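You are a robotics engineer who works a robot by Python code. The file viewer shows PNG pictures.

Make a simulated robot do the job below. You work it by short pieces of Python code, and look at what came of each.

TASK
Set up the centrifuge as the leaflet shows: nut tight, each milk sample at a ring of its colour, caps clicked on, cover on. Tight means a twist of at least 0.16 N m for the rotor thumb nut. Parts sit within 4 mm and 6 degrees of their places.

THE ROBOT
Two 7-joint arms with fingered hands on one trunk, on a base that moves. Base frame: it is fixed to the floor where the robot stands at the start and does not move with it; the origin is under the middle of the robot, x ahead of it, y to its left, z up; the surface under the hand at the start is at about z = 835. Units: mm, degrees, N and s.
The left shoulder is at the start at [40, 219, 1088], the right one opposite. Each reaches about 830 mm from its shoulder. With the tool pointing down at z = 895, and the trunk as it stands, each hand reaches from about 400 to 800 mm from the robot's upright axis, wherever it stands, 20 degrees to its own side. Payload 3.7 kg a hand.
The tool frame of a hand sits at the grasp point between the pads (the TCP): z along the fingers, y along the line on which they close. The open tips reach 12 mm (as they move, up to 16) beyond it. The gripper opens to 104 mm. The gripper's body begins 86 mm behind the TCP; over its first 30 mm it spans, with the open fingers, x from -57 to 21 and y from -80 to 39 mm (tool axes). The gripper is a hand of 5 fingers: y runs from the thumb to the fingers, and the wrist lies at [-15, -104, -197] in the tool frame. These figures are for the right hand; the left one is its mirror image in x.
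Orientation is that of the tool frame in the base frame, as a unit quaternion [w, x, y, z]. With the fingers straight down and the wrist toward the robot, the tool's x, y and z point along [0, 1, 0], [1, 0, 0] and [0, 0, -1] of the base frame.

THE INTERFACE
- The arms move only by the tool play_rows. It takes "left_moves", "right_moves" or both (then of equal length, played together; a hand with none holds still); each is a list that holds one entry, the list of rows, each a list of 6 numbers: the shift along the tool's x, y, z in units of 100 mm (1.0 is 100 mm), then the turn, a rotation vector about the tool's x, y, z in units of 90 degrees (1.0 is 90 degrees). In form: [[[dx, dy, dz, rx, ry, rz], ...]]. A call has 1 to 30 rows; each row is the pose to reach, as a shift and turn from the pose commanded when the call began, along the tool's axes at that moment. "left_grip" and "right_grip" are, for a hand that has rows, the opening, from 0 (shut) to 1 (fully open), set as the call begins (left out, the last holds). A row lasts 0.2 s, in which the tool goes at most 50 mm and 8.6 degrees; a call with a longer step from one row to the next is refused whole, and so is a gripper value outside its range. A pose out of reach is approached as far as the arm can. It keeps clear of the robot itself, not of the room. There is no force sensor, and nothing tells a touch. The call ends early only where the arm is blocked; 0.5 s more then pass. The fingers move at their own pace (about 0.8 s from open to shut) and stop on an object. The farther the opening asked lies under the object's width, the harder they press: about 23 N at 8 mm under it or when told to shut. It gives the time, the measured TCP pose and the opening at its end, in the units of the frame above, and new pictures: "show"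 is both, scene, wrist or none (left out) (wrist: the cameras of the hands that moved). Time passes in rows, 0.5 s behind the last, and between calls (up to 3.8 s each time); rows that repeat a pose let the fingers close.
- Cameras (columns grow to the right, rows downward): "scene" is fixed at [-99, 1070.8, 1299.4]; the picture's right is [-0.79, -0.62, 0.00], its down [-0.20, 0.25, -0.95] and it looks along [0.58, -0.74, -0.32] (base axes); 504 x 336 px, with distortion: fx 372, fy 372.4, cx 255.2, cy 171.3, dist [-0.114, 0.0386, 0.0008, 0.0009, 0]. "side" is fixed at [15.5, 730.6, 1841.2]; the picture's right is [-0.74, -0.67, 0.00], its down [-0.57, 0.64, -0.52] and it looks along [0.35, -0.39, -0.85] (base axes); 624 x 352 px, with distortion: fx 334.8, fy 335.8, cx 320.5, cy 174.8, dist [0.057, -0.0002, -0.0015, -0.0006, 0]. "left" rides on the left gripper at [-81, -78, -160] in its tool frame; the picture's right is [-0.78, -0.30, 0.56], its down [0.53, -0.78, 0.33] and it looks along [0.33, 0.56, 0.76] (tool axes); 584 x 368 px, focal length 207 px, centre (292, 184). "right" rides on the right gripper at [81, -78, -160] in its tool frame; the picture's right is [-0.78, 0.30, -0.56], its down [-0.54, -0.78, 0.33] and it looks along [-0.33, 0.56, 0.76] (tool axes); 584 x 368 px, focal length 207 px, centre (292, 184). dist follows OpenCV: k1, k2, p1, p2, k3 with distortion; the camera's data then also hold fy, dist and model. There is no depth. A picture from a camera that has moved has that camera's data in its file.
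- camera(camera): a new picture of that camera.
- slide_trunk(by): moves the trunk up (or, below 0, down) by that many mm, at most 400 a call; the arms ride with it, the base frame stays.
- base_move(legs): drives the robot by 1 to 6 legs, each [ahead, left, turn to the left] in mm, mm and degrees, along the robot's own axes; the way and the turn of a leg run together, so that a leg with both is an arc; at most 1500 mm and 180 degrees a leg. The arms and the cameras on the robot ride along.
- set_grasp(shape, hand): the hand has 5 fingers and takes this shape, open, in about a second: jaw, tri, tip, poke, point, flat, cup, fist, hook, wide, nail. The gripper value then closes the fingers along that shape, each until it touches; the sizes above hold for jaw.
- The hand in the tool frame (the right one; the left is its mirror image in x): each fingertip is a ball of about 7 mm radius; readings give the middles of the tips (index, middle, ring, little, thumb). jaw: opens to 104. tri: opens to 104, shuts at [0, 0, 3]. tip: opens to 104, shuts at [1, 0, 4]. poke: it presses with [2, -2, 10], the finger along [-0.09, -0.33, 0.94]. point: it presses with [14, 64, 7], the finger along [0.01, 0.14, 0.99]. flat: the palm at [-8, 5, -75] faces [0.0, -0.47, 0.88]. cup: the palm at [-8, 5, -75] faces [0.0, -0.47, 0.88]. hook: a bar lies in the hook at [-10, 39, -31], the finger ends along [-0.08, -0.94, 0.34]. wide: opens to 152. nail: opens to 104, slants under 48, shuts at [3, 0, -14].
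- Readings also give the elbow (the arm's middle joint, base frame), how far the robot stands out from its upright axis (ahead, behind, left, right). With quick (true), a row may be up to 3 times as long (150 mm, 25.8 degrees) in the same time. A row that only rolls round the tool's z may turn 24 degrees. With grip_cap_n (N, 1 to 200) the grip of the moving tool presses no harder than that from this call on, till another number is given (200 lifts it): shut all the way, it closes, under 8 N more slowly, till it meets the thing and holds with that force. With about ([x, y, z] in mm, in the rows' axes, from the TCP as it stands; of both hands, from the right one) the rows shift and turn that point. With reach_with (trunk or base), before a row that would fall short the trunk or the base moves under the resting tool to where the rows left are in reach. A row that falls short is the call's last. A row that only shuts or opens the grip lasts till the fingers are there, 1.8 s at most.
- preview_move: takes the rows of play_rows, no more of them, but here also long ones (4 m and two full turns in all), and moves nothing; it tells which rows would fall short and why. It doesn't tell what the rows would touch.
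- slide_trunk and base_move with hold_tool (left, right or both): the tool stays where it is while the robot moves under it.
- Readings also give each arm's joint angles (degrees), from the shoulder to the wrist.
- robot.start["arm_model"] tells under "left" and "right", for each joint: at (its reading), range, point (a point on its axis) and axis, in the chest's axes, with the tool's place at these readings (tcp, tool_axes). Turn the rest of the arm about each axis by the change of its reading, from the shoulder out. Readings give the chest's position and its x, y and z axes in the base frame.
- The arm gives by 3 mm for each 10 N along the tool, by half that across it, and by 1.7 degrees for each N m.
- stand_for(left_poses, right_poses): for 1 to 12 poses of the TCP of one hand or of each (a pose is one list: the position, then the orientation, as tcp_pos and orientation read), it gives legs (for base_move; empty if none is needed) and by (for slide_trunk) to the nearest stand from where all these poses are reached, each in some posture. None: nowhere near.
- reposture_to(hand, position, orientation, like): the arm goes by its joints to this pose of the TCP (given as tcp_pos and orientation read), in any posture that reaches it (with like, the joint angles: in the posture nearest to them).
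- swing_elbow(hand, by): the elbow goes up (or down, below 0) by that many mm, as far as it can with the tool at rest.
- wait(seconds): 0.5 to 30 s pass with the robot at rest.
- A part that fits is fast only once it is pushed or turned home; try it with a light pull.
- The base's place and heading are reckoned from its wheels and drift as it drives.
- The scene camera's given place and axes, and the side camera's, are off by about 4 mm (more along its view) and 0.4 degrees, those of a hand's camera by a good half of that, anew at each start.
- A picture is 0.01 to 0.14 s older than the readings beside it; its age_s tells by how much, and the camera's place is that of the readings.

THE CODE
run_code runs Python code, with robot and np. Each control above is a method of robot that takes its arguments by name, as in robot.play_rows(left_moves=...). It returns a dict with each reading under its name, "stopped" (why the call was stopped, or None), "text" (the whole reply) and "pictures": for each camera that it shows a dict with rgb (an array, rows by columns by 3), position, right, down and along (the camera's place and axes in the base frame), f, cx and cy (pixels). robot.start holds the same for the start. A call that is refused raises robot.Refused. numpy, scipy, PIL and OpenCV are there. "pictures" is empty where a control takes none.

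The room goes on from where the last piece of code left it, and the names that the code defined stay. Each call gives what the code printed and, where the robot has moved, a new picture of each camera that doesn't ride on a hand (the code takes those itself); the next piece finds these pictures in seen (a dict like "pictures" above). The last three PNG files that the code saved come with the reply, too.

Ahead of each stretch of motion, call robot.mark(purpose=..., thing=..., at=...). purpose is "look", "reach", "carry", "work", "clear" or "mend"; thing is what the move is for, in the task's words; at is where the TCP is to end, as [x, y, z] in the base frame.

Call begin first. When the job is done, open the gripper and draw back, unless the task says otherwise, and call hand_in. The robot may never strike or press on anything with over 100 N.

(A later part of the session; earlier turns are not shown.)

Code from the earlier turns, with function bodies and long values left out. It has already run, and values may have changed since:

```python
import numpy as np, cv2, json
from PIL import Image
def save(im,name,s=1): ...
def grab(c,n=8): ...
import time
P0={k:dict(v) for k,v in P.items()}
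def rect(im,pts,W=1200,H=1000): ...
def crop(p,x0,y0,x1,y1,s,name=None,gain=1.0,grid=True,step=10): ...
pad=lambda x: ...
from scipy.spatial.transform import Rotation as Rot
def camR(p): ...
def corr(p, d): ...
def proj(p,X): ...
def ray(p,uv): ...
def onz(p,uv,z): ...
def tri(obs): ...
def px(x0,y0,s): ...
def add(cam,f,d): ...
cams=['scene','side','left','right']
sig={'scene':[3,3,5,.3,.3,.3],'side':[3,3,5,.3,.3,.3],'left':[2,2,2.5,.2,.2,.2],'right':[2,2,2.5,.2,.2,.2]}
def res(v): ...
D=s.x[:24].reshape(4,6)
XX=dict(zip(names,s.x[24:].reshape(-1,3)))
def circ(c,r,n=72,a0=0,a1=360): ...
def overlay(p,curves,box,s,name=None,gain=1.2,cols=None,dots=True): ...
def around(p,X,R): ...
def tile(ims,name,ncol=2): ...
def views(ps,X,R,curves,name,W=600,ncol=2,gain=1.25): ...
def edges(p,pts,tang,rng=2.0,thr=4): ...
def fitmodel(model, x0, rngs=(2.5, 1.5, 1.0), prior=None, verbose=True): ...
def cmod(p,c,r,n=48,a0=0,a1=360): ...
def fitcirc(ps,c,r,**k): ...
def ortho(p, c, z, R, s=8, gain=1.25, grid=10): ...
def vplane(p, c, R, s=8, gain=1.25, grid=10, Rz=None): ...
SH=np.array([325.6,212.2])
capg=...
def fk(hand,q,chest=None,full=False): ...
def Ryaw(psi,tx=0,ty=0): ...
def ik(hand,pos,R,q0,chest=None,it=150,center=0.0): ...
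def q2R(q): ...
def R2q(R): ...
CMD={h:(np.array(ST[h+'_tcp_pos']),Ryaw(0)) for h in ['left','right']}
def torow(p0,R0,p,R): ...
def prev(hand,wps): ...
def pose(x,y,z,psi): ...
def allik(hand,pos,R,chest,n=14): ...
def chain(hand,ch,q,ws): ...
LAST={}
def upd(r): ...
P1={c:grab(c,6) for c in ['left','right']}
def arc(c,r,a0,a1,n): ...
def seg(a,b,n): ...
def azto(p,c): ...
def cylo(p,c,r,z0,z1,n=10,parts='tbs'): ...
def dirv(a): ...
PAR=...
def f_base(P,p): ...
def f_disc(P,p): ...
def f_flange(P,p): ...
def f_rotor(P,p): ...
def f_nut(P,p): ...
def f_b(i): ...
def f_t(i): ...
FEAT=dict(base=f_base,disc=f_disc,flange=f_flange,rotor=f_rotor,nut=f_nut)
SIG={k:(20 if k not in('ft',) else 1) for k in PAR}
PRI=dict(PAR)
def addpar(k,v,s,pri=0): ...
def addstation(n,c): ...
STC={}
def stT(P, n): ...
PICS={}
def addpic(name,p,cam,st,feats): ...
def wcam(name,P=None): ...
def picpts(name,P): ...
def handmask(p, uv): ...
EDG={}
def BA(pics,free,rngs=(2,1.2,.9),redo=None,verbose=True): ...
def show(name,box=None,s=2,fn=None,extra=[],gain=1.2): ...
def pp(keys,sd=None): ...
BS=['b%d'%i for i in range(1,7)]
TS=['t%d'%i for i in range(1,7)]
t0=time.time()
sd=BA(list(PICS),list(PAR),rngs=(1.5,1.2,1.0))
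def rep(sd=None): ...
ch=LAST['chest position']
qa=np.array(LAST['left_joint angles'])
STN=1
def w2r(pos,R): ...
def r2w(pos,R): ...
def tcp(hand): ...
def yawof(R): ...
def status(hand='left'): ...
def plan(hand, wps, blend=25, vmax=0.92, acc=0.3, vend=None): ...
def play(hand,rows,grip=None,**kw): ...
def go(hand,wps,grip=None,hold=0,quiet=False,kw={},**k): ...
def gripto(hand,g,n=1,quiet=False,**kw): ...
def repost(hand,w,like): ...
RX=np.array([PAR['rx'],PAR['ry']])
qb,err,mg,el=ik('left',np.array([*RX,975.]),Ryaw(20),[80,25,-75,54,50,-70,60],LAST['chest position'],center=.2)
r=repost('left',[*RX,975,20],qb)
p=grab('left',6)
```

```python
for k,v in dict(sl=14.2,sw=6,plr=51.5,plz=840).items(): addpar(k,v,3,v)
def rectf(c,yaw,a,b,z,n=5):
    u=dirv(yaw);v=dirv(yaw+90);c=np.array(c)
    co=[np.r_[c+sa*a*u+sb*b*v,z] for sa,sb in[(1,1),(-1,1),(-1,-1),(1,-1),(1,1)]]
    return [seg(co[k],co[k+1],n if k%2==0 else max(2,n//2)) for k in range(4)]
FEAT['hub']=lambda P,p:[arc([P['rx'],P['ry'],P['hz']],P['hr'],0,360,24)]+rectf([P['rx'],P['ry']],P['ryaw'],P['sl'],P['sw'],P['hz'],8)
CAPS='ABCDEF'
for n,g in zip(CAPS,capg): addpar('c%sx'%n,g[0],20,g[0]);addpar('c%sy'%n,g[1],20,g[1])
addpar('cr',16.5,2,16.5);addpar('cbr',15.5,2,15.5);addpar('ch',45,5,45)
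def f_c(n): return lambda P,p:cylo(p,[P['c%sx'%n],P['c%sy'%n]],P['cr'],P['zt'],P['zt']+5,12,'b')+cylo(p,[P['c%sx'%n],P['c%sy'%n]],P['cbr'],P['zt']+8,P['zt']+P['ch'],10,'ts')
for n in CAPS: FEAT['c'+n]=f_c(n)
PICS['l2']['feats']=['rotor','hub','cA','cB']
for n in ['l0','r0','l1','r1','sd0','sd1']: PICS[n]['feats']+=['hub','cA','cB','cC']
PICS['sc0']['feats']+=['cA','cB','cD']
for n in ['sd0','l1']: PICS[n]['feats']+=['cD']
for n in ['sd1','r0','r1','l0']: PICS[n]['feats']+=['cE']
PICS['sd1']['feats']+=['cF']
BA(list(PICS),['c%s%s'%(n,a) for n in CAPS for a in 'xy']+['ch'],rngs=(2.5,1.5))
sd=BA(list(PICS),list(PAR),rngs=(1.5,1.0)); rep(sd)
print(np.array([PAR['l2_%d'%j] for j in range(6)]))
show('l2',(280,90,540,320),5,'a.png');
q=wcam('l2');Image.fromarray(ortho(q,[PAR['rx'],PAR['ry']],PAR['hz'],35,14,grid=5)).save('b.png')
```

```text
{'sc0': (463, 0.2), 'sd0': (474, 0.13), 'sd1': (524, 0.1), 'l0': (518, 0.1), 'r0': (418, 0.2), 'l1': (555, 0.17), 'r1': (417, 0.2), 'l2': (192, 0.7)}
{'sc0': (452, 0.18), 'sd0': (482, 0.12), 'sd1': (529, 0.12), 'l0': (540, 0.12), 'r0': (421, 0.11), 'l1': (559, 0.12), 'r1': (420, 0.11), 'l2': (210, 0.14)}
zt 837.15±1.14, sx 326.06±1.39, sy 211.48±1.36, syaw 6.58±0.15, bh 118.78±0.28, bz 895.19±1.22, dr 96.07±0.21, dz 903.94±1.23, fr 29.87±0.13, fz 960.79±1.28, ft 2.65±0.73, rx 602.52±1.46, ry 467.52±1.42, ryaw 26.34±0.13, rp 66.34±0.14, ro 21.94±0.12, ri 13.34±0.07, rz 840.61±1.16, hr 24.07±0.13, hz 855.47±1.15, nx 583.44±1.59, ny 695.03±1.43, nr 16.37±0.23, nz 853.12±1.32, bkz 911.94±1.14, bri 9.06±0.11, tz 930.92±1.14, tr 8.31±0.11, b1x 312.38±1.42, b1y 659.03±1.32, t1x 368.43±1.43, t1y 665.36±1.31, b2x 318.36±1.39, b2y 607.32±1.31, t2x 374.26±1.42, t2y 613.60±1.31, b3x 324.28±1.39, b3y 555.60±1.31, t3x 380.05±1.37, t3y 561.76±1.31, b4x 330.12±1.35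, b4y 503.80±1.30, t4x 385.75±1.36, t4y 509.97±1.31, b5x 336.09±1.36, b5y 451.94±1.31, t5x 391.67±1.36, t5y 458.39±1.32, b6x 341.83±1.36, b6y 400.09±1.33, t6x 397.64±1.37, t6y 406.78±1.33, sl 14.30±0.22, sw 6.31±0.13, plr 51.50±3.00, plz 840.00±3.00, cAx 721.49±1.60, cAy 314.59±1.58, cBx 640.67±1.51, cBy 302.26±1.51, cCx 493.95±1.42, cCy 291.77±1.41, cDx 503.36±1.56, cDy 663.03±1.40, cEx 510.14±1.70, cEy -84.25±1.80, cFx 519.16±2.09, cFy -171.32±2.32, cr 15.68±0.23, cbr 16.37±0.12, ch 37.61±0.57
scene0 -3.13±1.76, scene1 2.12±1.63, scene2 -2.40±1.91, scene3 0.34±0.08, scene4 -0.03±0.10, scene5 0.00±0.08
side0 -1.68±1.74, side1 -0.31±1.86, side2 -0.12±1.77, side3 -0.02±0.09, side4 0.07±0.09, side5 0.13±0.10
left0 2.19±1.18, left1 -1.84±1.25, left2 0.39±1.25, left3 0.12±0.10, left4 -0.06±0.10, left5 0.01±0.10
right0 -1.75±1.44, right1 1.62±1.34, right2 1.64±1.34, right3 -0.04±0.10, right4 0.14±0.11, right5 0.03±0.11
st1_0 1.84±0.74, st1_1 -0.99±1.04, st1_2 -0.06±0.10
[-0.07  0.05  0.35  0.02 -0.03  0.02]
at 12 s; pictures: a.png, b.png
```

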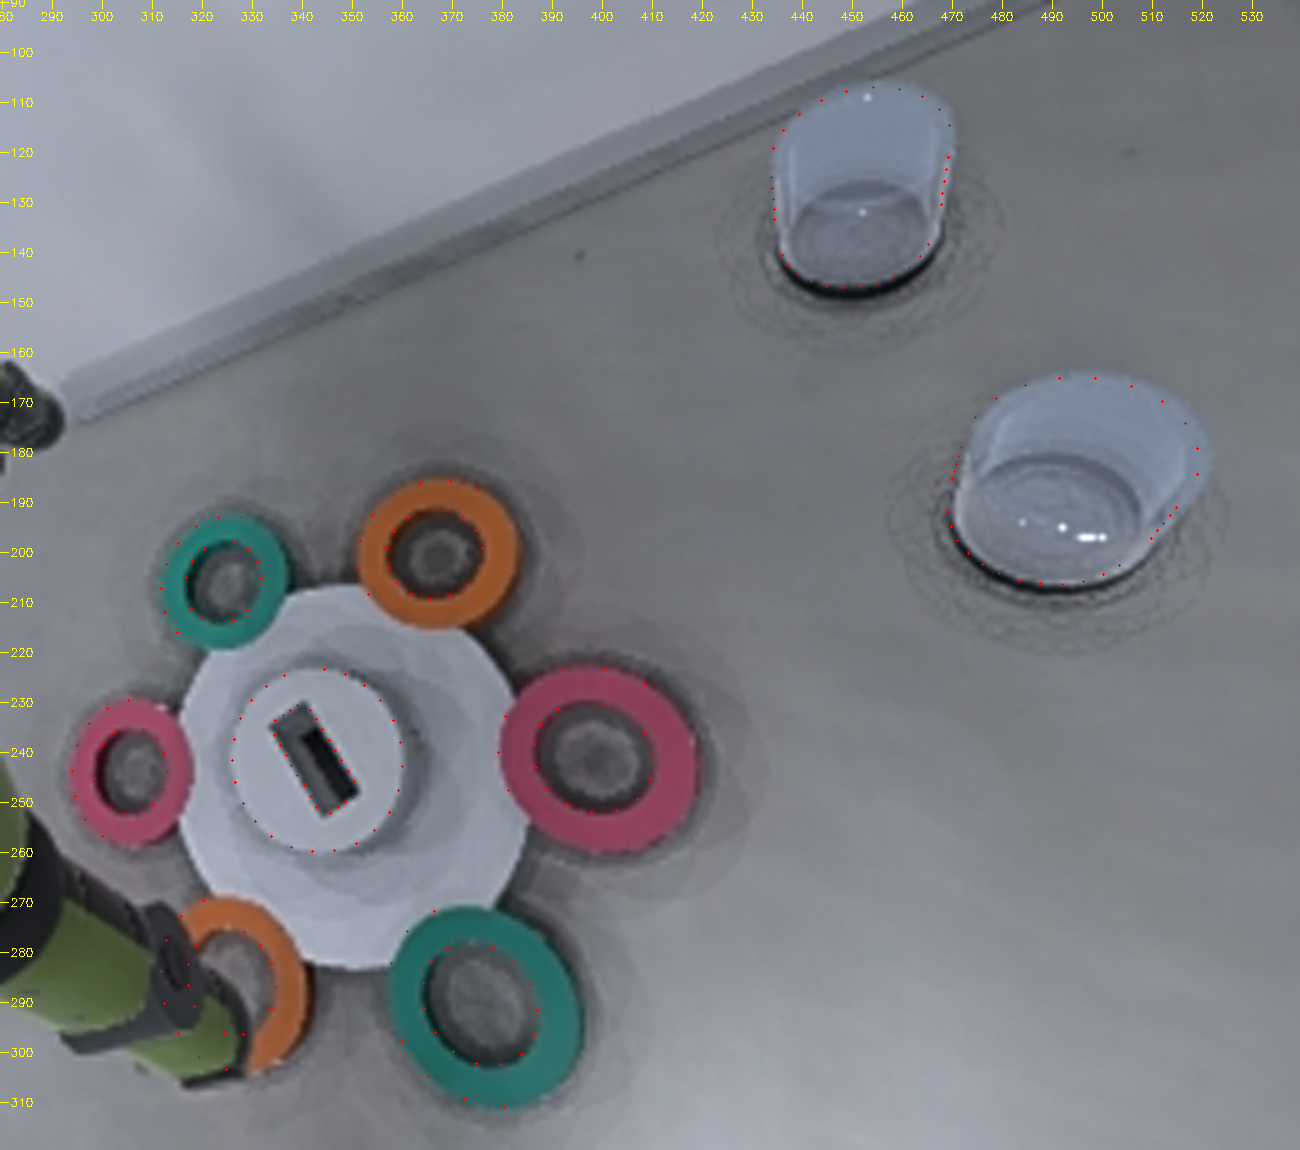

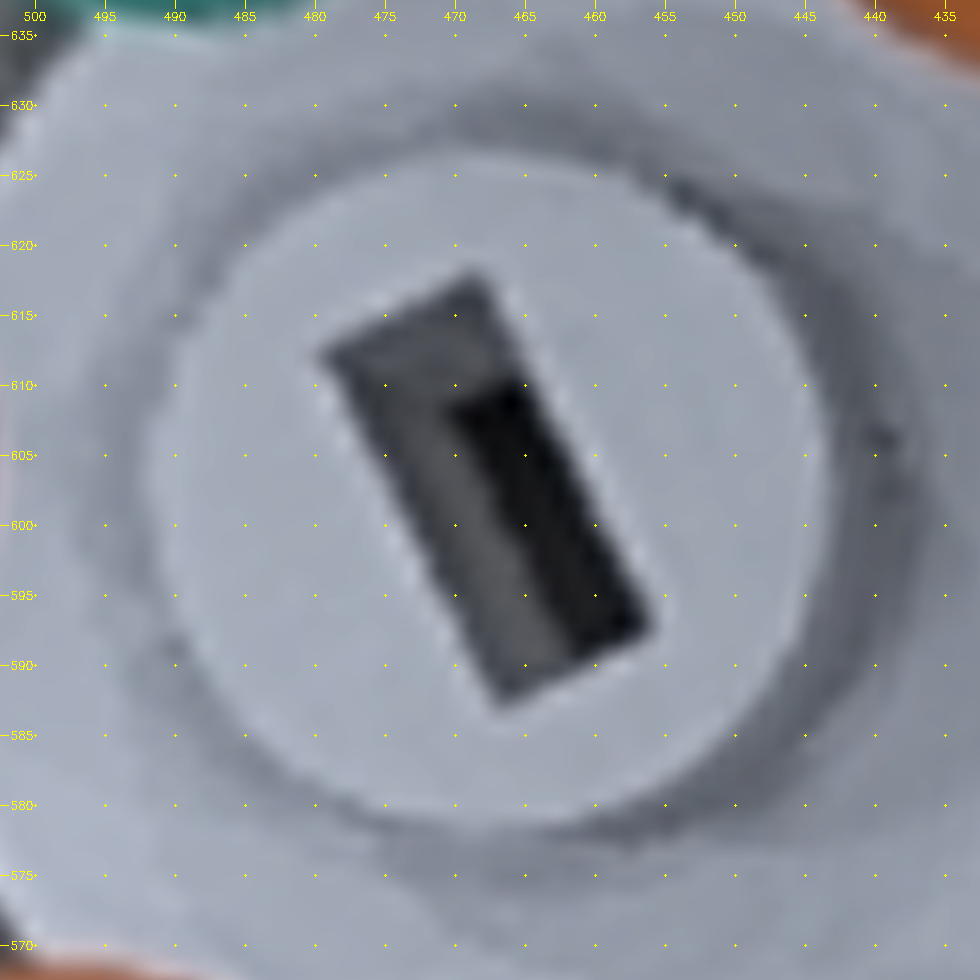

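```python
for n in PICS: PICS[n]['feats']=[f for f in PICS[n]['feats'] if not(f[0]=='c' and len(f)==2)]
PAR['zt']=835
sd=BA(list(PICS),list(PAR),rngs=(1.2,1.0)); pp(['zt','rx','ry','rz','hz','sx','sy','fz'],sd)
RX=np.array([PAR['rx'],PAR['ry']])
go('left',[[*RX,882,20]],grip=.62)
p=grab('left',6); save(p['rgb'],'l.png',2)
addpic('l3',p,'left',1,['rotor','hub'])
sd=BA(list(PICS),list(PAR),rngs=(1.5,1.0),redo=['l3']); rep(sd)
print(np.array([PAR['l3_%d'%j] for j in range(6)]))
tips=np.array(LAST['left_fingertips']);pw,Rw=tcp('left')
show('l3',(230,110,480,330),5,'a.png',extra=[tips@Rw.T+pw]);
```

```text
{'sc0': (388, 0.17), 'sd0': (376, 0.1), 'sd1': (391, 0.1), 'l0': (422, 0.11), 'r0': (296, 0.1), 'l1': (445, 0.1), 'r1': (300, 0.1), 'l2': (169, 0.11)}
zt 836.31±1.20, rx 602.35±1.53, ry 466.93±1.47, rz 842.88±1.24, hz 857.73±1.24, sx 326.18±1.42, sy 211.50±1.40, fz 963.52±1.38
5 rows t 13.6 left tcp [600.67 466.93 879.4 ] yaw 20.0 zaxis [-0.03  0.16] | cmd [602.35 466.93 882.  ] yaw 20.0 w 59.1 stopped None
   tips [[-9.5, 36.8, 5.3], [9.0, 36.1, 3.6], [24.9, -7.6, -56.4], [36.8, -7.5, -63.0], [-0.1, -34.2, 2.9]] q [ 82.  21. -73.  57.  45. -76.  56.]
{'sc0': (388, 0.18), 'sd0': (376, 0.11), 'sd1': (391, 0.11), 'l0': (422, 0.11), 'r0': (296, 0.1), 'l1': (445, 0.11), 'r1': (300, 0.1), 'l2': (169, 0.11), 'l3': (132, 0.12)}
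zt 836.51±1.17, sx 326.20±1.39, sy 211.67±1.37, syaw 6.58±0.15, bh 118.35±0.26, bz 898.43±1.29, dr 95.54±0.21, dz 907.61±1.34, fr 29.72±0.13, fz 963.76±1.37, ft 2.69±0.73, rx 602.11±1.44, ry 466.85±1.43, ryaw 26.33±0.13, rp 66.15±0.14, ro 21.90±0.10, ri 13.40±0.06, rz 843.29±1.18, hr 23.99±0.11, hz 858.24±1.18, nx 584.27±1.59, ny 693.67±1.42, nr 16.02±0.24, nz 854.59±1.32, bkz 914.00±1.17, bri 9.04±0.11, tz 932.88±1.16, tr 8.29±0.11, b1x 312.39±1.43, b1y 657.94±1.32, t1x 368.46±1.44, t1y 664.33±1.31, b2x 318.45±1.40, b2y 606.46±1.31, t2x 374.32±1.42, t2y 612.71±1.31, b3x 324.42±1.39, b3y 554.77±1.32, t3x 380.16±1.37, t3y 560.92±1.32, b4x 330.38±1.35, b4y 502.93±1.31, t4x 385.94±1.36, t4y 509.20±1.32, b5x 336.40±1.36, b5y 451.23±1.33, t5x 391.94±1.36, t5y 457.65±1.33, b6x 342.23±1.37, b6y 399.46±1.34, t6x 397.89±1.37, t6y 406.14±1.35, sl 14.31±0.16, sw 6.30±0.10, plr 51.50±3.00, plz 840.00±3.00, cAx 719.98±20.00, cAy 315.54±20.00, cBx 640.11±20.00, cBy 302.66±20.00, cCx 494.81±20.00, cCy 289.96±20.00, cDx 501.48±20.00, cDy 664.55±20.00, cEx 507.78±20.00, cEy -81.69±20.00, cFx 519.47±20.00, cFy -168.28±20.00, cr 16.50±2.00, cbr 15.50±2.00, ch 45.00±5.00
scene0 -2.62±1.79, scene1 2.00±1.72, scene2 -1.74±1.85, scene3 0.47±0.09, scene4 -0.06±0.11, scene5 -0.07±0.09
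side0 -1.86±1.82, side1 0.02±1.99, side2 0.28±1.75, side3 0.08±0.10, side4 0.08±0.10, side5 0.10±0.10
left0 1.47±1.21, left1 -1.61±1.26, left2 -0.06±1.26, left3 0.19±0.10, left4 -0.03±0.09, left5 -0.06±0.10
right0 -1.32±1.45, right1 1.36±1.34, right2 1.29±1.40, right3 -0.06±0.11, right4 0.10±0.11, right5 0.10±0.11
st1_0 1.81±0.77, st1_1 -0.97±1.07, st1_2 -0.08±0.10
[ 0.08  0.05  0.24 -0.01  0.03  0.06]
at 14 s; pictures: scene, side, l.png, a.png
```

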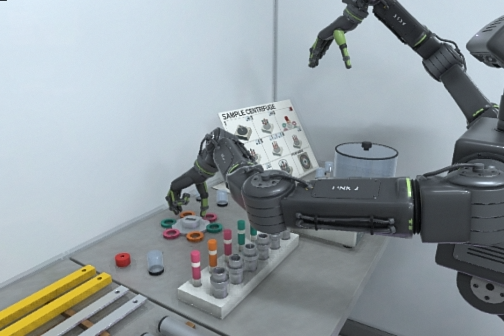

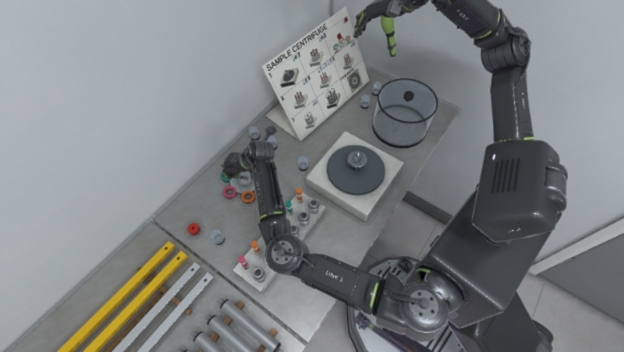

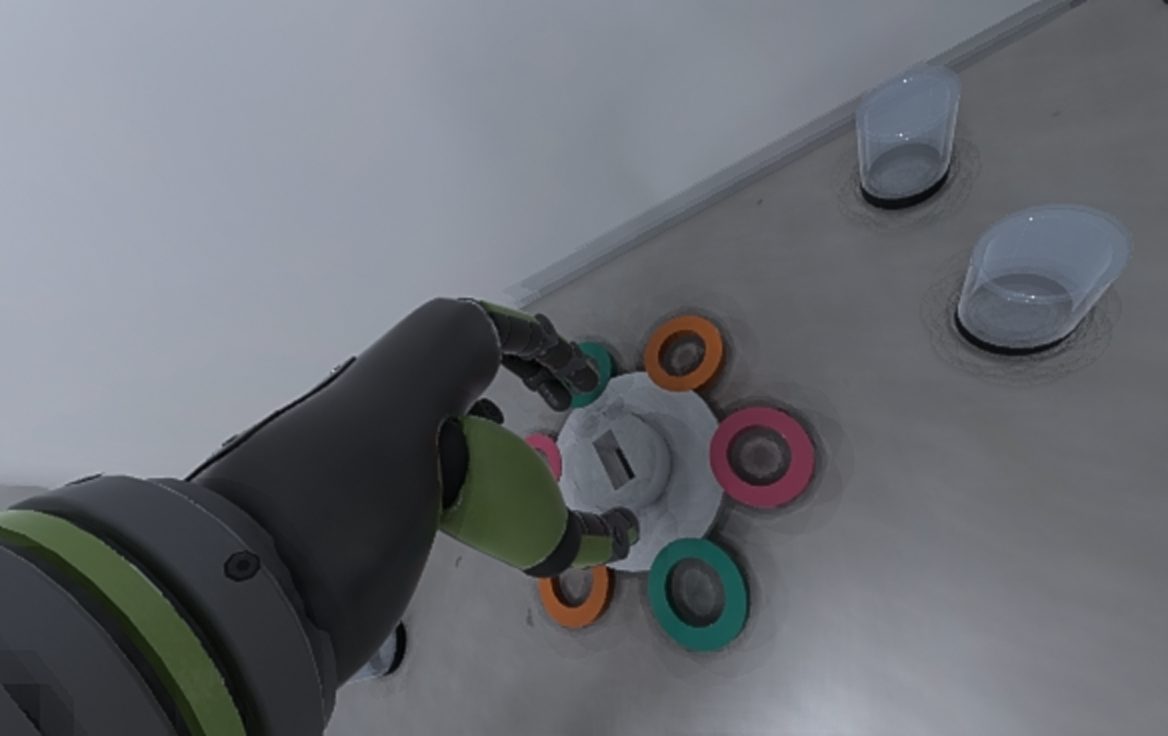

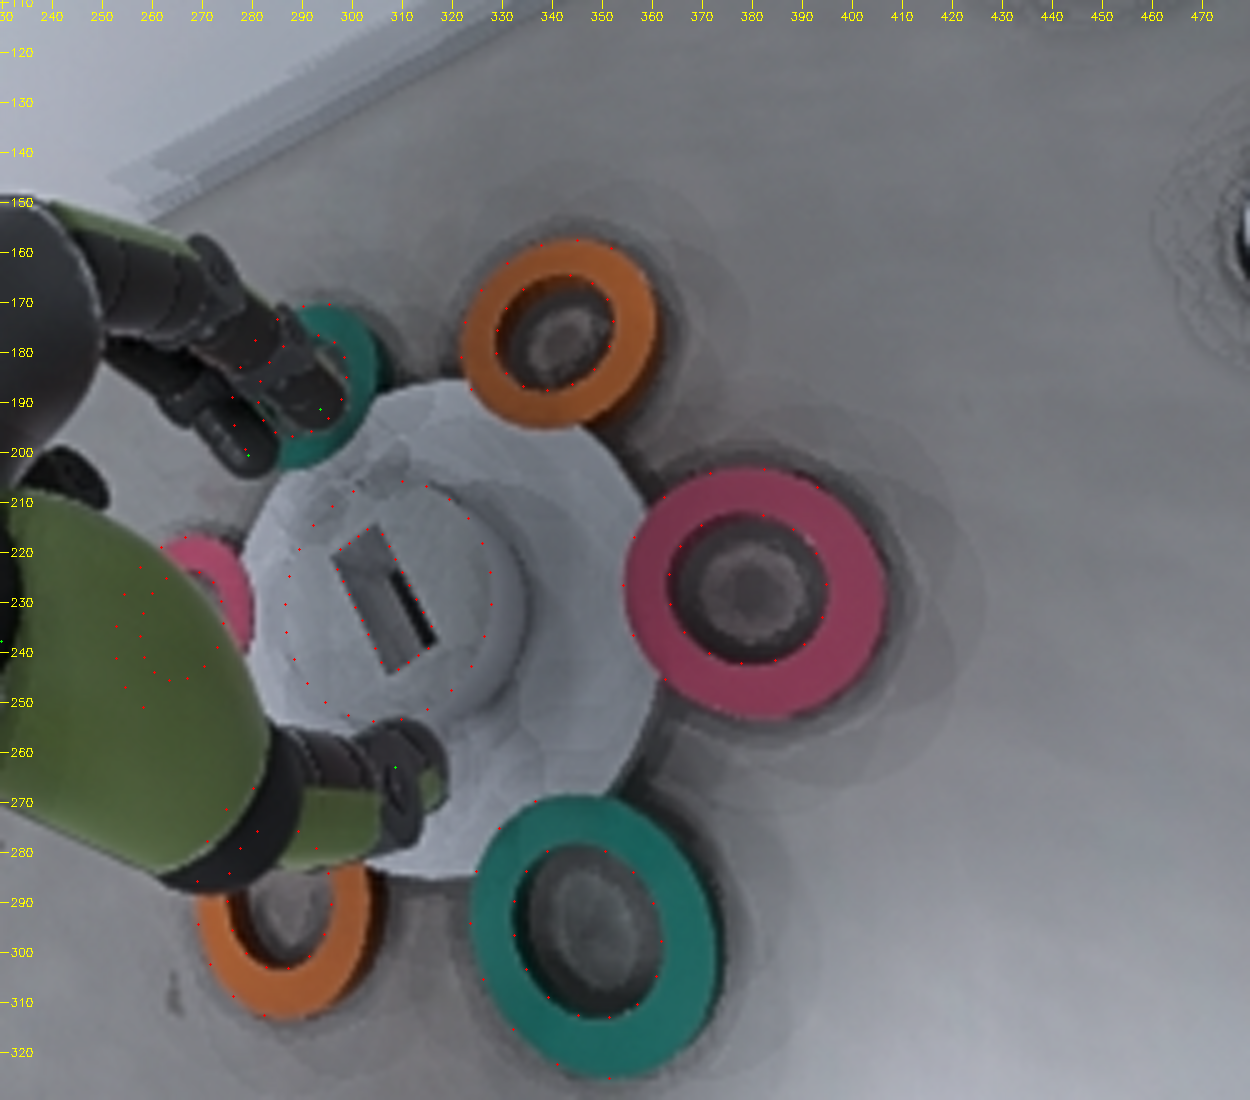

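```python
def sync(hand='left'):
    CMD[hand]=(np.array(LAST[hand+'_tcp_pos'],float),CMD[hand][1])
sync()
RX=np.array([PAR['rx'],PAR['ry']])
g=RX-1.5*dirv(20)
go('left',[[*g,854.3,20]],acc=.2)
gripto('left',0.0,1)
p=grab('left',6); save(p['rgb'],'l.png',2)
addpic('l4',p,'left',1,['rotor'])
show('l4',(230,110,480,330),5,'a.png');
```

```text
3 rows t 14.8 left tcp [602.68 466.71 856.  ] yaw 20.0 zaxis [-0.03  0.16] | cmd [600.7  466.34 854.3 ] yaw 20.0 w 64.9 stopped None
   tips [[-7.2, 39.9, 4.3], [9.6, 39.2, 3.9], [24.3, -6.5, -54.4], [37.0, -7.9, -61.8], [-0.2, -39.7, 2.1]] q [ 79.  20. -73.  56.  44. -73.  57.]
t 16.7 left tcp [602.58 466.41 856.1 ] yaw 20.0 zaxis [-0.03  0.16] | cmd [600.7  466.34 854.3 ] yaw 20.0 w 36.0 stopped None
   tips [[-8.9, 25.3, 4.3], [9.6, 26.3, 4.1], [25.5, -7.6, -61.1], [36.0, -8.3, -65.0], [-0.4, -29.0, 2.5]] q [ 79.  20. -73.  56.  44. -73.  57.]
at 17 s; pictures: scene, side, l.png, a.png
```

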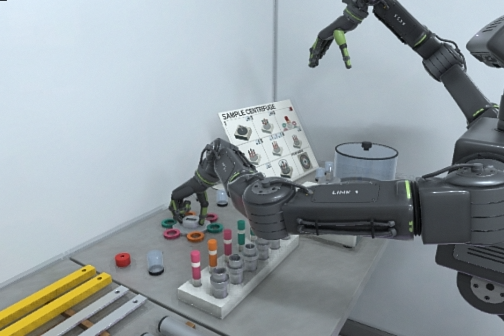

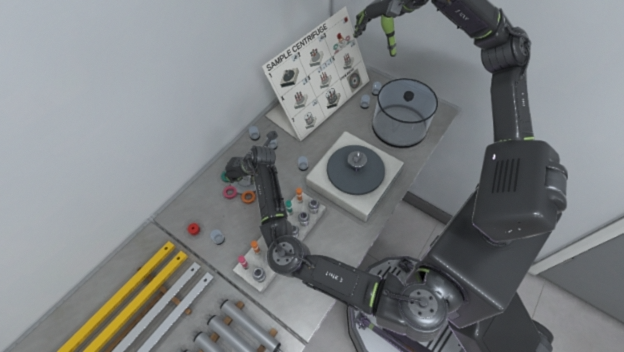

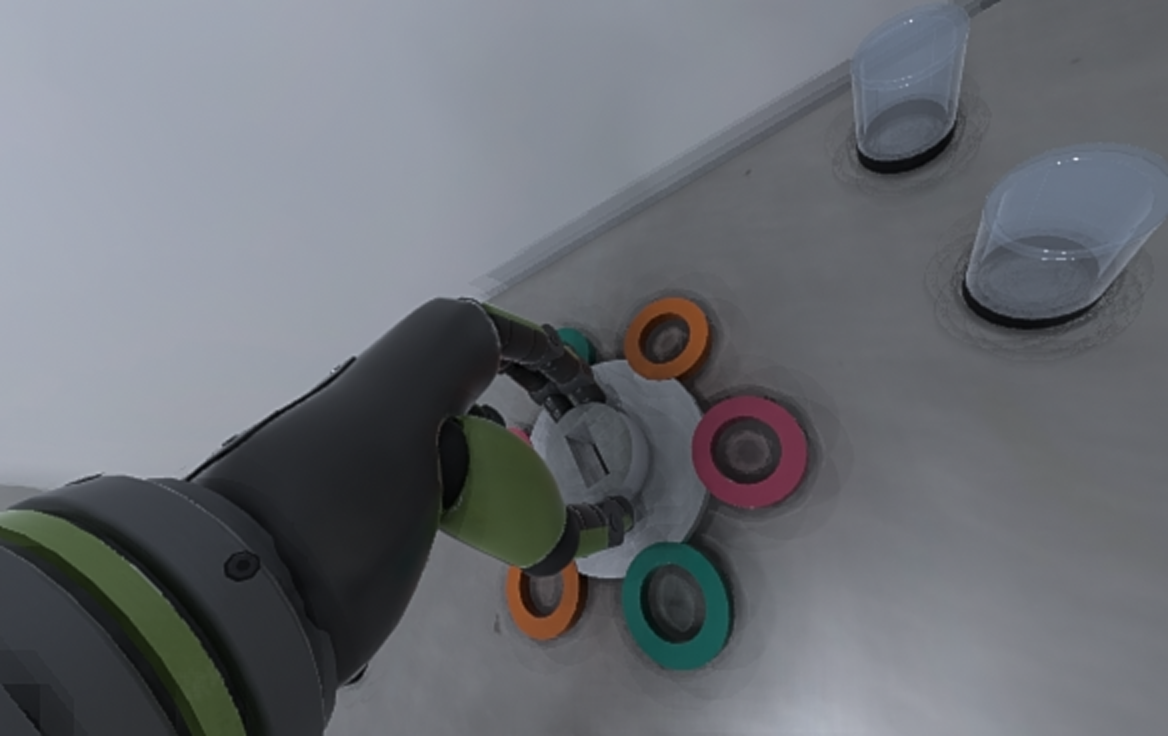

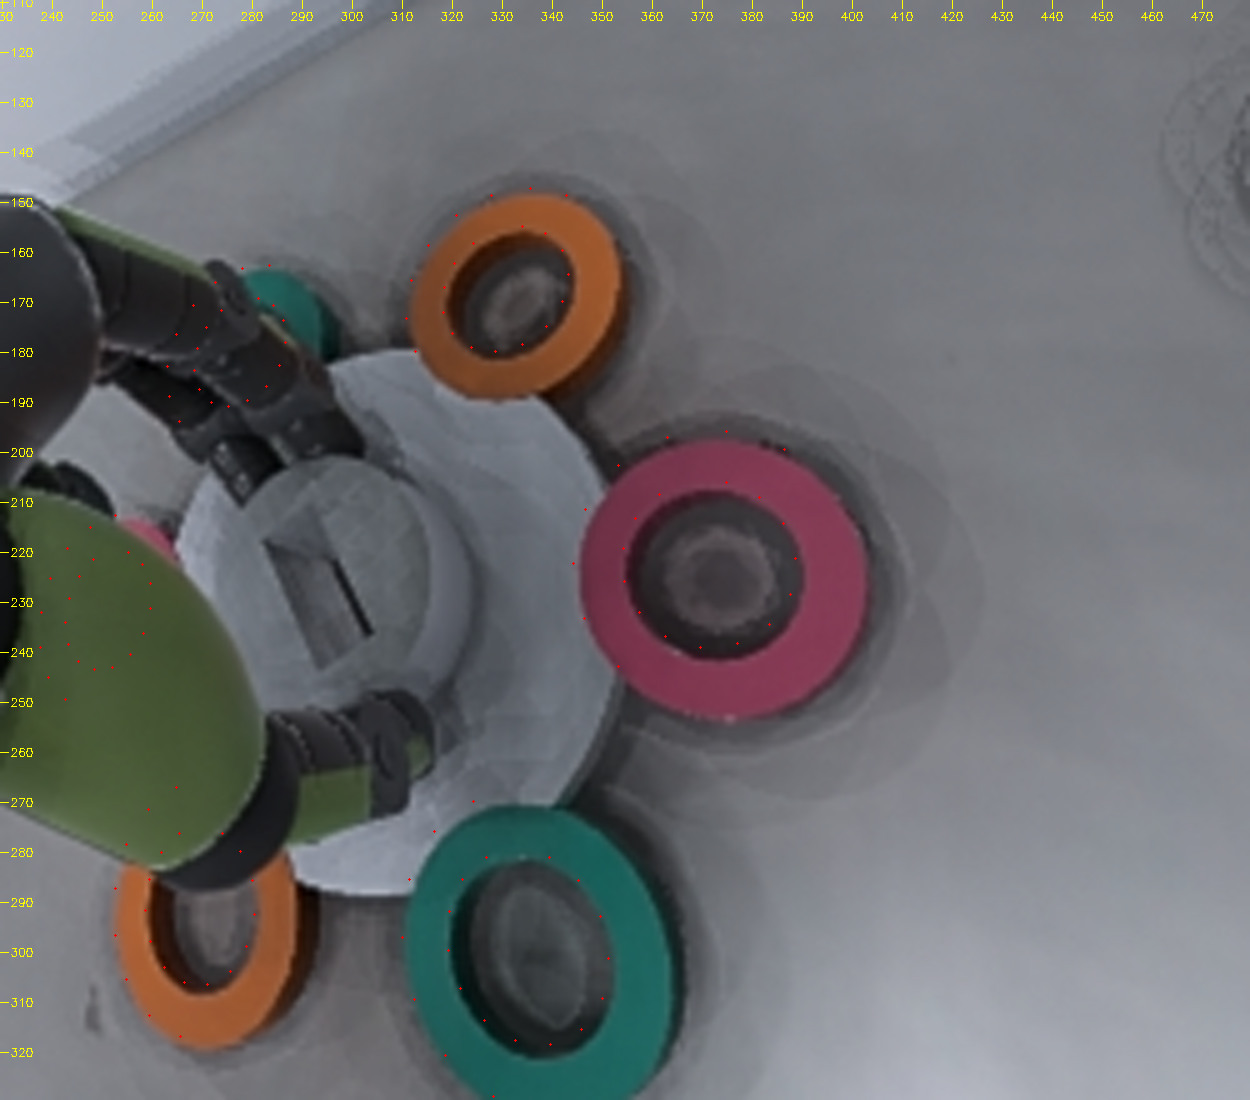

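```python
CMD['left']=(CMD['left'][0]+[1.68,0,2.6],CMD['left'][1])
CAMT={}
def toolcam(p,hand):
    # camera in tool frame from the reading that goes with the picture
    pos=np.array(LAST[hand+'_tcp_pos']);R=q2R(LAST[hand+'_orientation'])
    return R.T@(p['position']-pos),R.T@camR(p)
print(toolcam(PICS['l4']['p'],'left'))
l4=PICS.pop('l4')
# nominal mounts
def nominal(hand):
    pos=np.array([-81.,-78,-160]);R=camR(P0['left']);R=Ryaw(0).T@R
    if hand=='right':
        pos=np.array([81.,-78,-160]);R=Ryaw(0).T@camR(P0['right'])
    return pos,R
print(nominal('left'))
def tcam(p,hand):
    # camera expressed in the tool frame, with mount correction
    pos,R=CAMT[hand]; q=dict(p); q['position']=pos; q['right'],q['down'],q['along']=R.T
    return corr(q,[PAR[hand+str(j)] for j in range(6)])
r=robot.camera(camera='left'); print(r['text']); print({k:v for k,v in r['pictures']['left'].items() if k!='rgb'})
```

```text
(array([ -80.69,  -78.06, -159.46]), array([[-0.78,  0.53,  0.33],
       [-0.3 , -0.78,  0.56],
       [ 0.56,  0.33,  0.76]]))
(array([ -81.,  -78., -160.]), array([[-0.78,  0.53,  0.33],
       [-0.3 , -0.78,  0.56],
       [ 0.56,  0.33,  0.76]]))
taken
{'position': array([ 554.9,  365.4, 1015.3]), 'right': array([-0.01, -0.83, -0.56]), 'down': array([-0.91,  0.24, -0.33]), 'along': array([ 0.41,  0.51, -0.76]), 'f': 207.4, 'cx': 292.0, 'cy': 184.0, 'age_s': 0.021}
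at 17 s; pictures: none, as the robot has not moved
```

```python
def wpic(p,hand,st=None):
    q=corr(p,[PAR[hand+str(j)] for j in range(6)])
    if hand in('left','right'):
        R,t=stT(PAR,STN if st is None else st); q['position']=R@q['position']+t
        for k in('right','down','along'): q[k]=R@q[k]
    q['position0']=q['position'].copy(); return q
def snap(c,n=4): return wpic(grab(c,n),c)
def pack(q,L): return [(q,np.vstack([l[0] for l in L]),np.vstack([l[1] for l in L]))]
def xf(L,c,rv):
    R=Rot.from_rotvec(np.radians(rv)).as_matrix(); return [(a@R.T+c,b@R.T) for a,b in L]
def rotorL(q,v,ks,hub=True):
    # v: centre at ring-top level (3), yaw, tilt x, tilt y
    L=[]
    for k in ks:
        e=PAR['rp']*dirv(v[3]+60*k); az,_=azto(q,e+v[:2])
        L+=[arc([*e,0],PAR['ro'],az+90,az+270,10),arc([*e,0],PAR['ri'],0,360,20)]
    if hub: L+=rectf([0,0],v[3],PAR['sl'],PAR['sw'],PAR['hz']-PAR['rz'],6)
    return xf(L,v[:3],[v[4],v[5],0])
q=wpic(l4['p'],'left')
v=fitmodel(lambda v:pack(q,rotorL(q,v,[2,3,4,5])),[601,466,PAR['rz'],26.3,0,0])
pw,Rw=tcp('left'); inh=Rw.T@(v[:3]-pw); dyaw=v[3]-yawof(Rw); print('in hand',inh,dyaw)
SHW=np.array([PAR['sx'],PAR['sy']]); kyaw=PAR['syaw']-90
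psi=kyaw-dyaw; g=SHW-(Ryaw(psi)@inh)[:2]; print(psi,g)
robot.mark(purpose='carry',thing='rotor',at=[*map(float,g),984.])
go('left',[[602.4,466.4,930,20],[560,430,1045,5],[*g,1045,psi],[*g,1038,psi]],blend=[40,60,10],hold=1)
ql=snap('left',6);qr=snap('right',6)
save(ql['rgb'],'l.png',2);crop(qr,0,150,220,368,5,'r.png',1.3);
```

```text
fit [600.5  466.09 843.11  26.07  -0.21  -0.06] n 129 med 0.12
in hand [ 0.37 -2.08 12.99] 6.106062657922273
-89.52889376899839 [325.84 209.59]
20 rows t 21.0 left tcp [ 327.11  209.51 1037.5 ] yaw -89.6 zaxis [-0.11  0.11] | cmd [ 325.84  209.59 1038.  ] yaw -89.5 w 35.2 stopped None
   tips [[-8.9, 25.3, 4.3], [10.2, 26.0, 4.3], [24.9, -5.5, -66.2], [36.5, -5.1, -70.6], [-0.4, -29.0, 2.5]] q [ 87.  12. -57.  89.  95. -86. -12.]
at 21 s; pictures: scene, side, l.png, r.png
```

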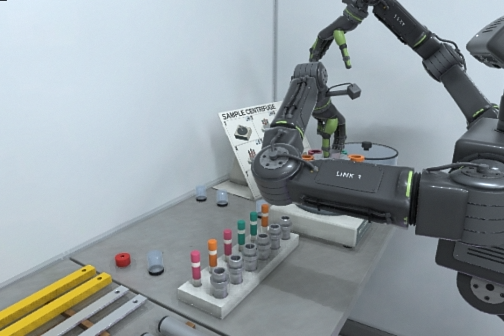

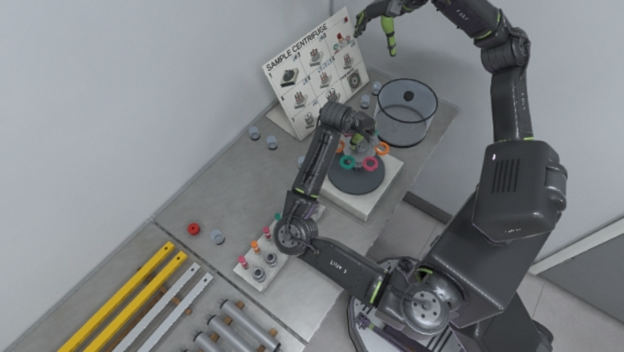

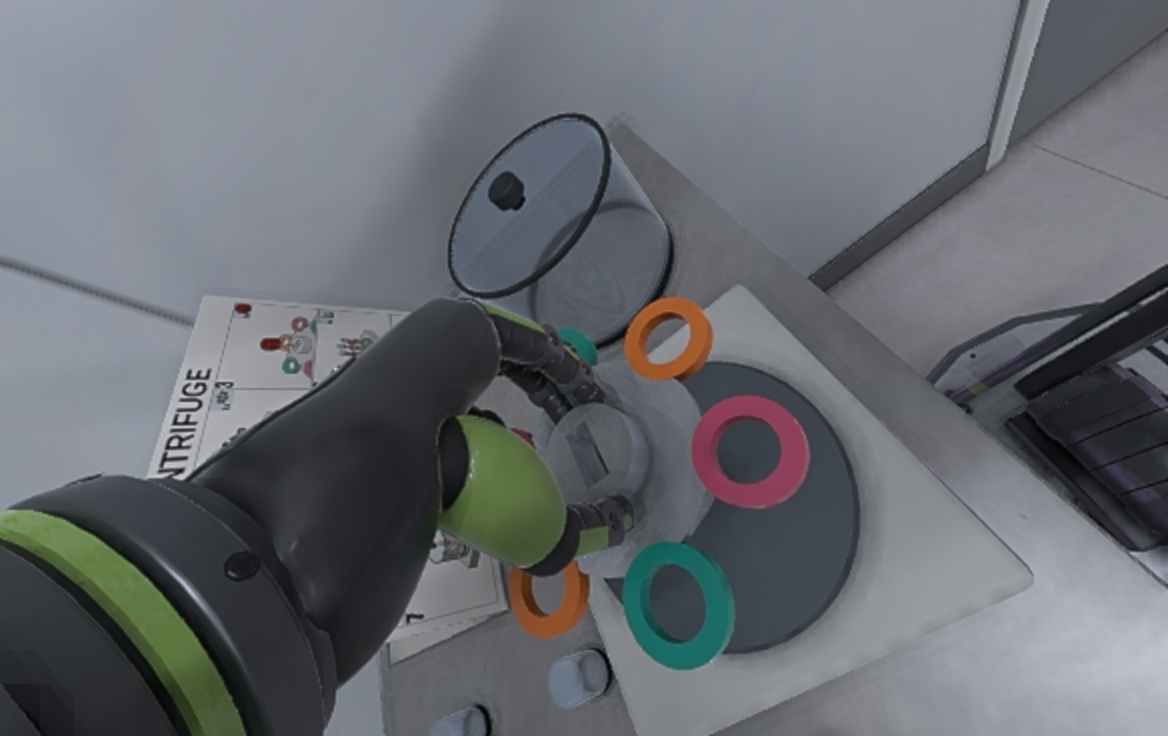

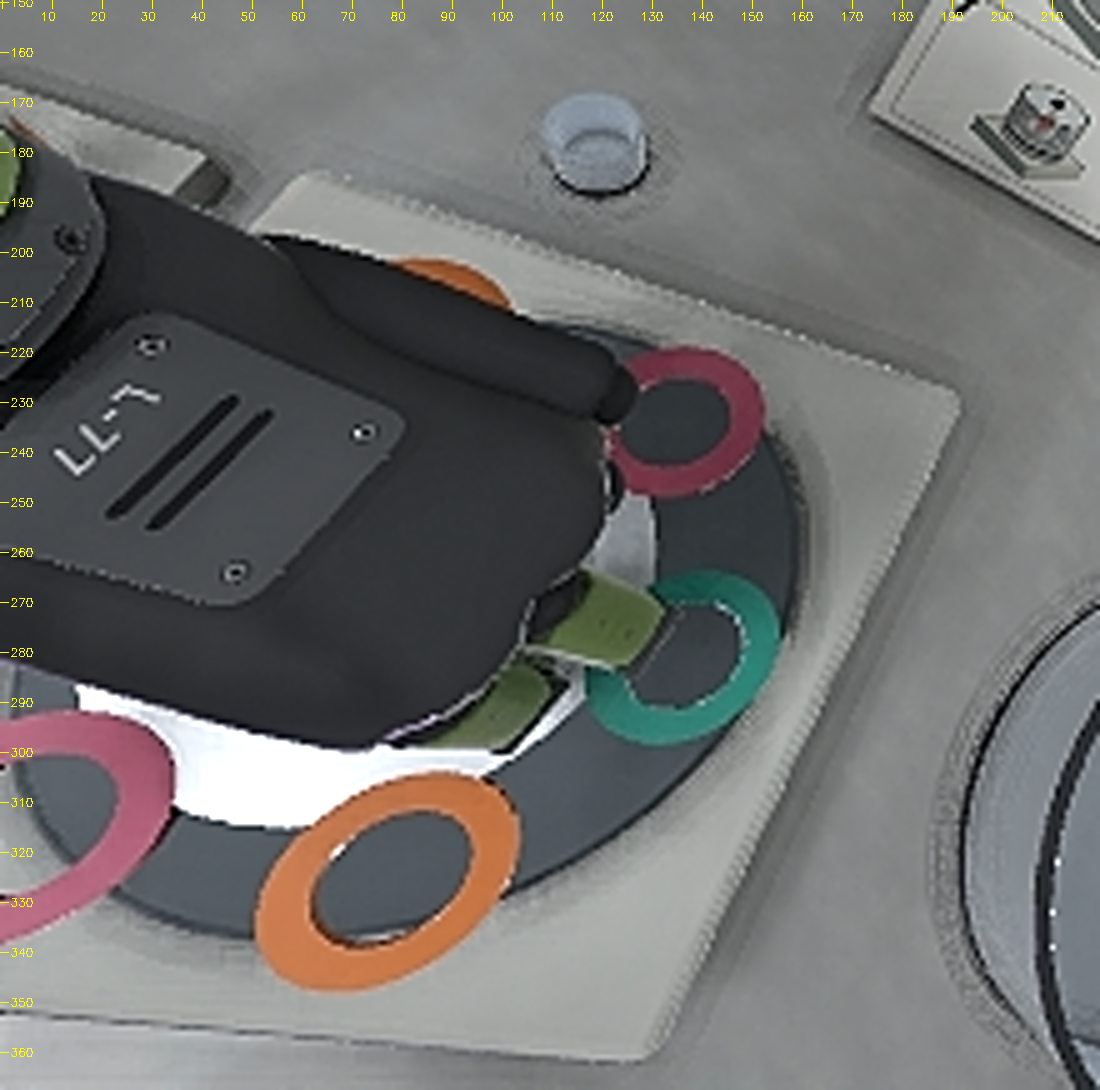

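```python
def raw(c,n=4): return grab(c,n)
pw,Rw=tcp('left'); c0=pw+Rw@inh
for k,v in dict(Hx=c0[0],Hy=c0[1],Hz=c0[2],Hyaw=yawof(Rw)+dyaw,Htx=0,Hty=0).items(): addpar(k,v,5,v)
HK=['Hx','Hy','Hz','Hyaw','Htx','Hty']
FEAT['heldL']=lambda P,p:rotorL(p,np.array([P[k] for k in HK]),[2,3,4,5],False)
FEAT['heldR']=lambda P,p:rotorL(p,np.array([P[k] for k in HK]),[0,1,4,5],False)
addpic('l5',raw('left',6),'left',1,['base','disc','heldL'])
addpic('r5',raw('right',4),'right',1,['base','disc','heldR'])
addpic('sd5',raw('side',3),'side',0,['heldL'])
BA(['l5','r5','sd5'],HK+['l5_%d'%j for j in range(6)]+['r5_%d'%j for j in range(6)],rngs=(2.5,1.5))
sd=BA(list(PICS),list(PAR),rngs=(1.2,1.0),redo=['l5','r5','sd5']); rep(sd)
for n in ['l5','r5']: print(n,np.array([PAR['%s_%d'%(n,j)] for j in range(6)]))
print('tcp',tcp('left')[0],'in hand',tcp('left')[1].T@(np.array([PAR[k] for k in HK[:3]])-tcp('left')[0]))
show('l5',(230,130,530,368),4.5,'a.png');show('r5',(0,150,220,368),5,'b.png');show('sd5',(300,100,420,220),8,'c.png');
```

```text
{'l5': (186, 0.19), 'r5': (160, 0.33), 'sd5': (101, 0.33)}
{'sc0': (388, 0.16), 'sd0': (376, 0.11), 'sd1': (391, 0.13), 'l0': (422, 0.11), 'r0': (296, 0.1), 'l1': (445, 0.12), 'r1': (300, 0.1), 'l2': (169, 0.11), 'l3': (132, 0.15), 'l5': (186, 0.18), 'r5': (158, 0.29), 'sd5': (90, 0.2)}
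zt 836.31±1.14, sx 327.51±0.80, sy 211.40±0.79, syaw 6.64±0.14, bh 118.95±0.20, bz 896.47±1.22, dr 95.94±0.16, dz 905.87±1.23, fr 29.87±0.13, fz 962.03±1.27, ft 2.47±0.73, rx 603.69±0.98, ry 467.28±1.05, ryaw 26.32±0.13, rp 66.32±0.12, ro 21.96±0.10, ri 13.44±0.06, rz 842.76±1.15, hr 24.05±0.11, hz 857.71±1.14, nx 585.92±1.27, ny 694.39±1.12, nr 16.04±0.24, nz 854.36±1.29, bkz 913.15±1.12, bri 9.05±0.11, tz 932.21±1.12, tr 8.30±0.11, b1x 313.86±1.06, b1y 658.75±0.99, t1x 369.94±1.08, t1y 665.04±0.97, b2x 319.84±1.00, b2y 607.12±0.95, t2x 375.72±1.04, t2y 613.35±0.96, b3x 325.75±0.98, b3y 555.36±0.94, t3x 381.47±0.94, t3y 561.54±0.94, b4x 331.60±0.89, b4y 503.52±0.90, t4x 387.20±0.91, t4y 509.75±0.92, b5x 337.59±0.88, b5y 451.73±0.89, t5x 393.18±0.89, t5y 458.13±0.91, b6x 343.42±0.87, b6y 399.86±0.88, t6x 399.12±0.89, t6y 406.56±0.90, sl 14.35±0.16, sw 6.32±0.10, plr 51.50±3.00, plz 840.00±3.00, cAx 719.98±20.00, cAy 315.54±20.00, cBx 640.11±20.00, cBy 302.66±20.00, cCx 494.81±20.00, cCy 289.96±20.00, cDx 501.48±20.00, cDy 664.55±20.00, cEx 507.78±20.00, cEy -81.69±20.00, cFx 519.47±20.00, cFy -168.28±20.00, cr 16.50±2.00, cbr 15.50±2.00, ch 45.00±5.00, Hx 328.50±0.80, Hy 209.18±0.79, Hz 1024.13±1.12, Hyaw -83.58±0.16, Htx 0.30±0.27, Hty 1.57±0.26
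scene0 -3.72±1.68, scene1 2.25±1.70, scene2 -2.07±1.63, scene3 0.46±0.09, scene4 -0.05±0.10, scene5 0.06±0.08
side0 -2.00±1.69, side1 0.81±1.79, side2 -0.04±1.53, side3 0.12±0.09, side4 0.03±0.09, side5 0.18±0.10
left0 1.29±0.79, left1 -1.98±0.62, left2 0.08±0.90, left3 0.25±0.08, left4 -0.10±0.08, left5 -0.04±0.09
right0 0.23±0.89, right1 0.61±0.89, right2 2.38±1.10, right3 -0.02±0.09, right4 0.02±0.10, right5 0.11±0.10
st1_0 2.44±0.69, st1_1 -1.18±0.97, st1_2 -0.08±0.09
l5 [-0.15 -0.21 -0.22  0.09 -0.07  0.01]
r5 [ 0.18 -0.18  0.2   0.05  0.03  0.05]
tcp [ 327.73  209.29 1037.5 ] in hand [ 0.8   0.14 13.37]
at 21 s; pictures: a.png, b.png, c.png
```

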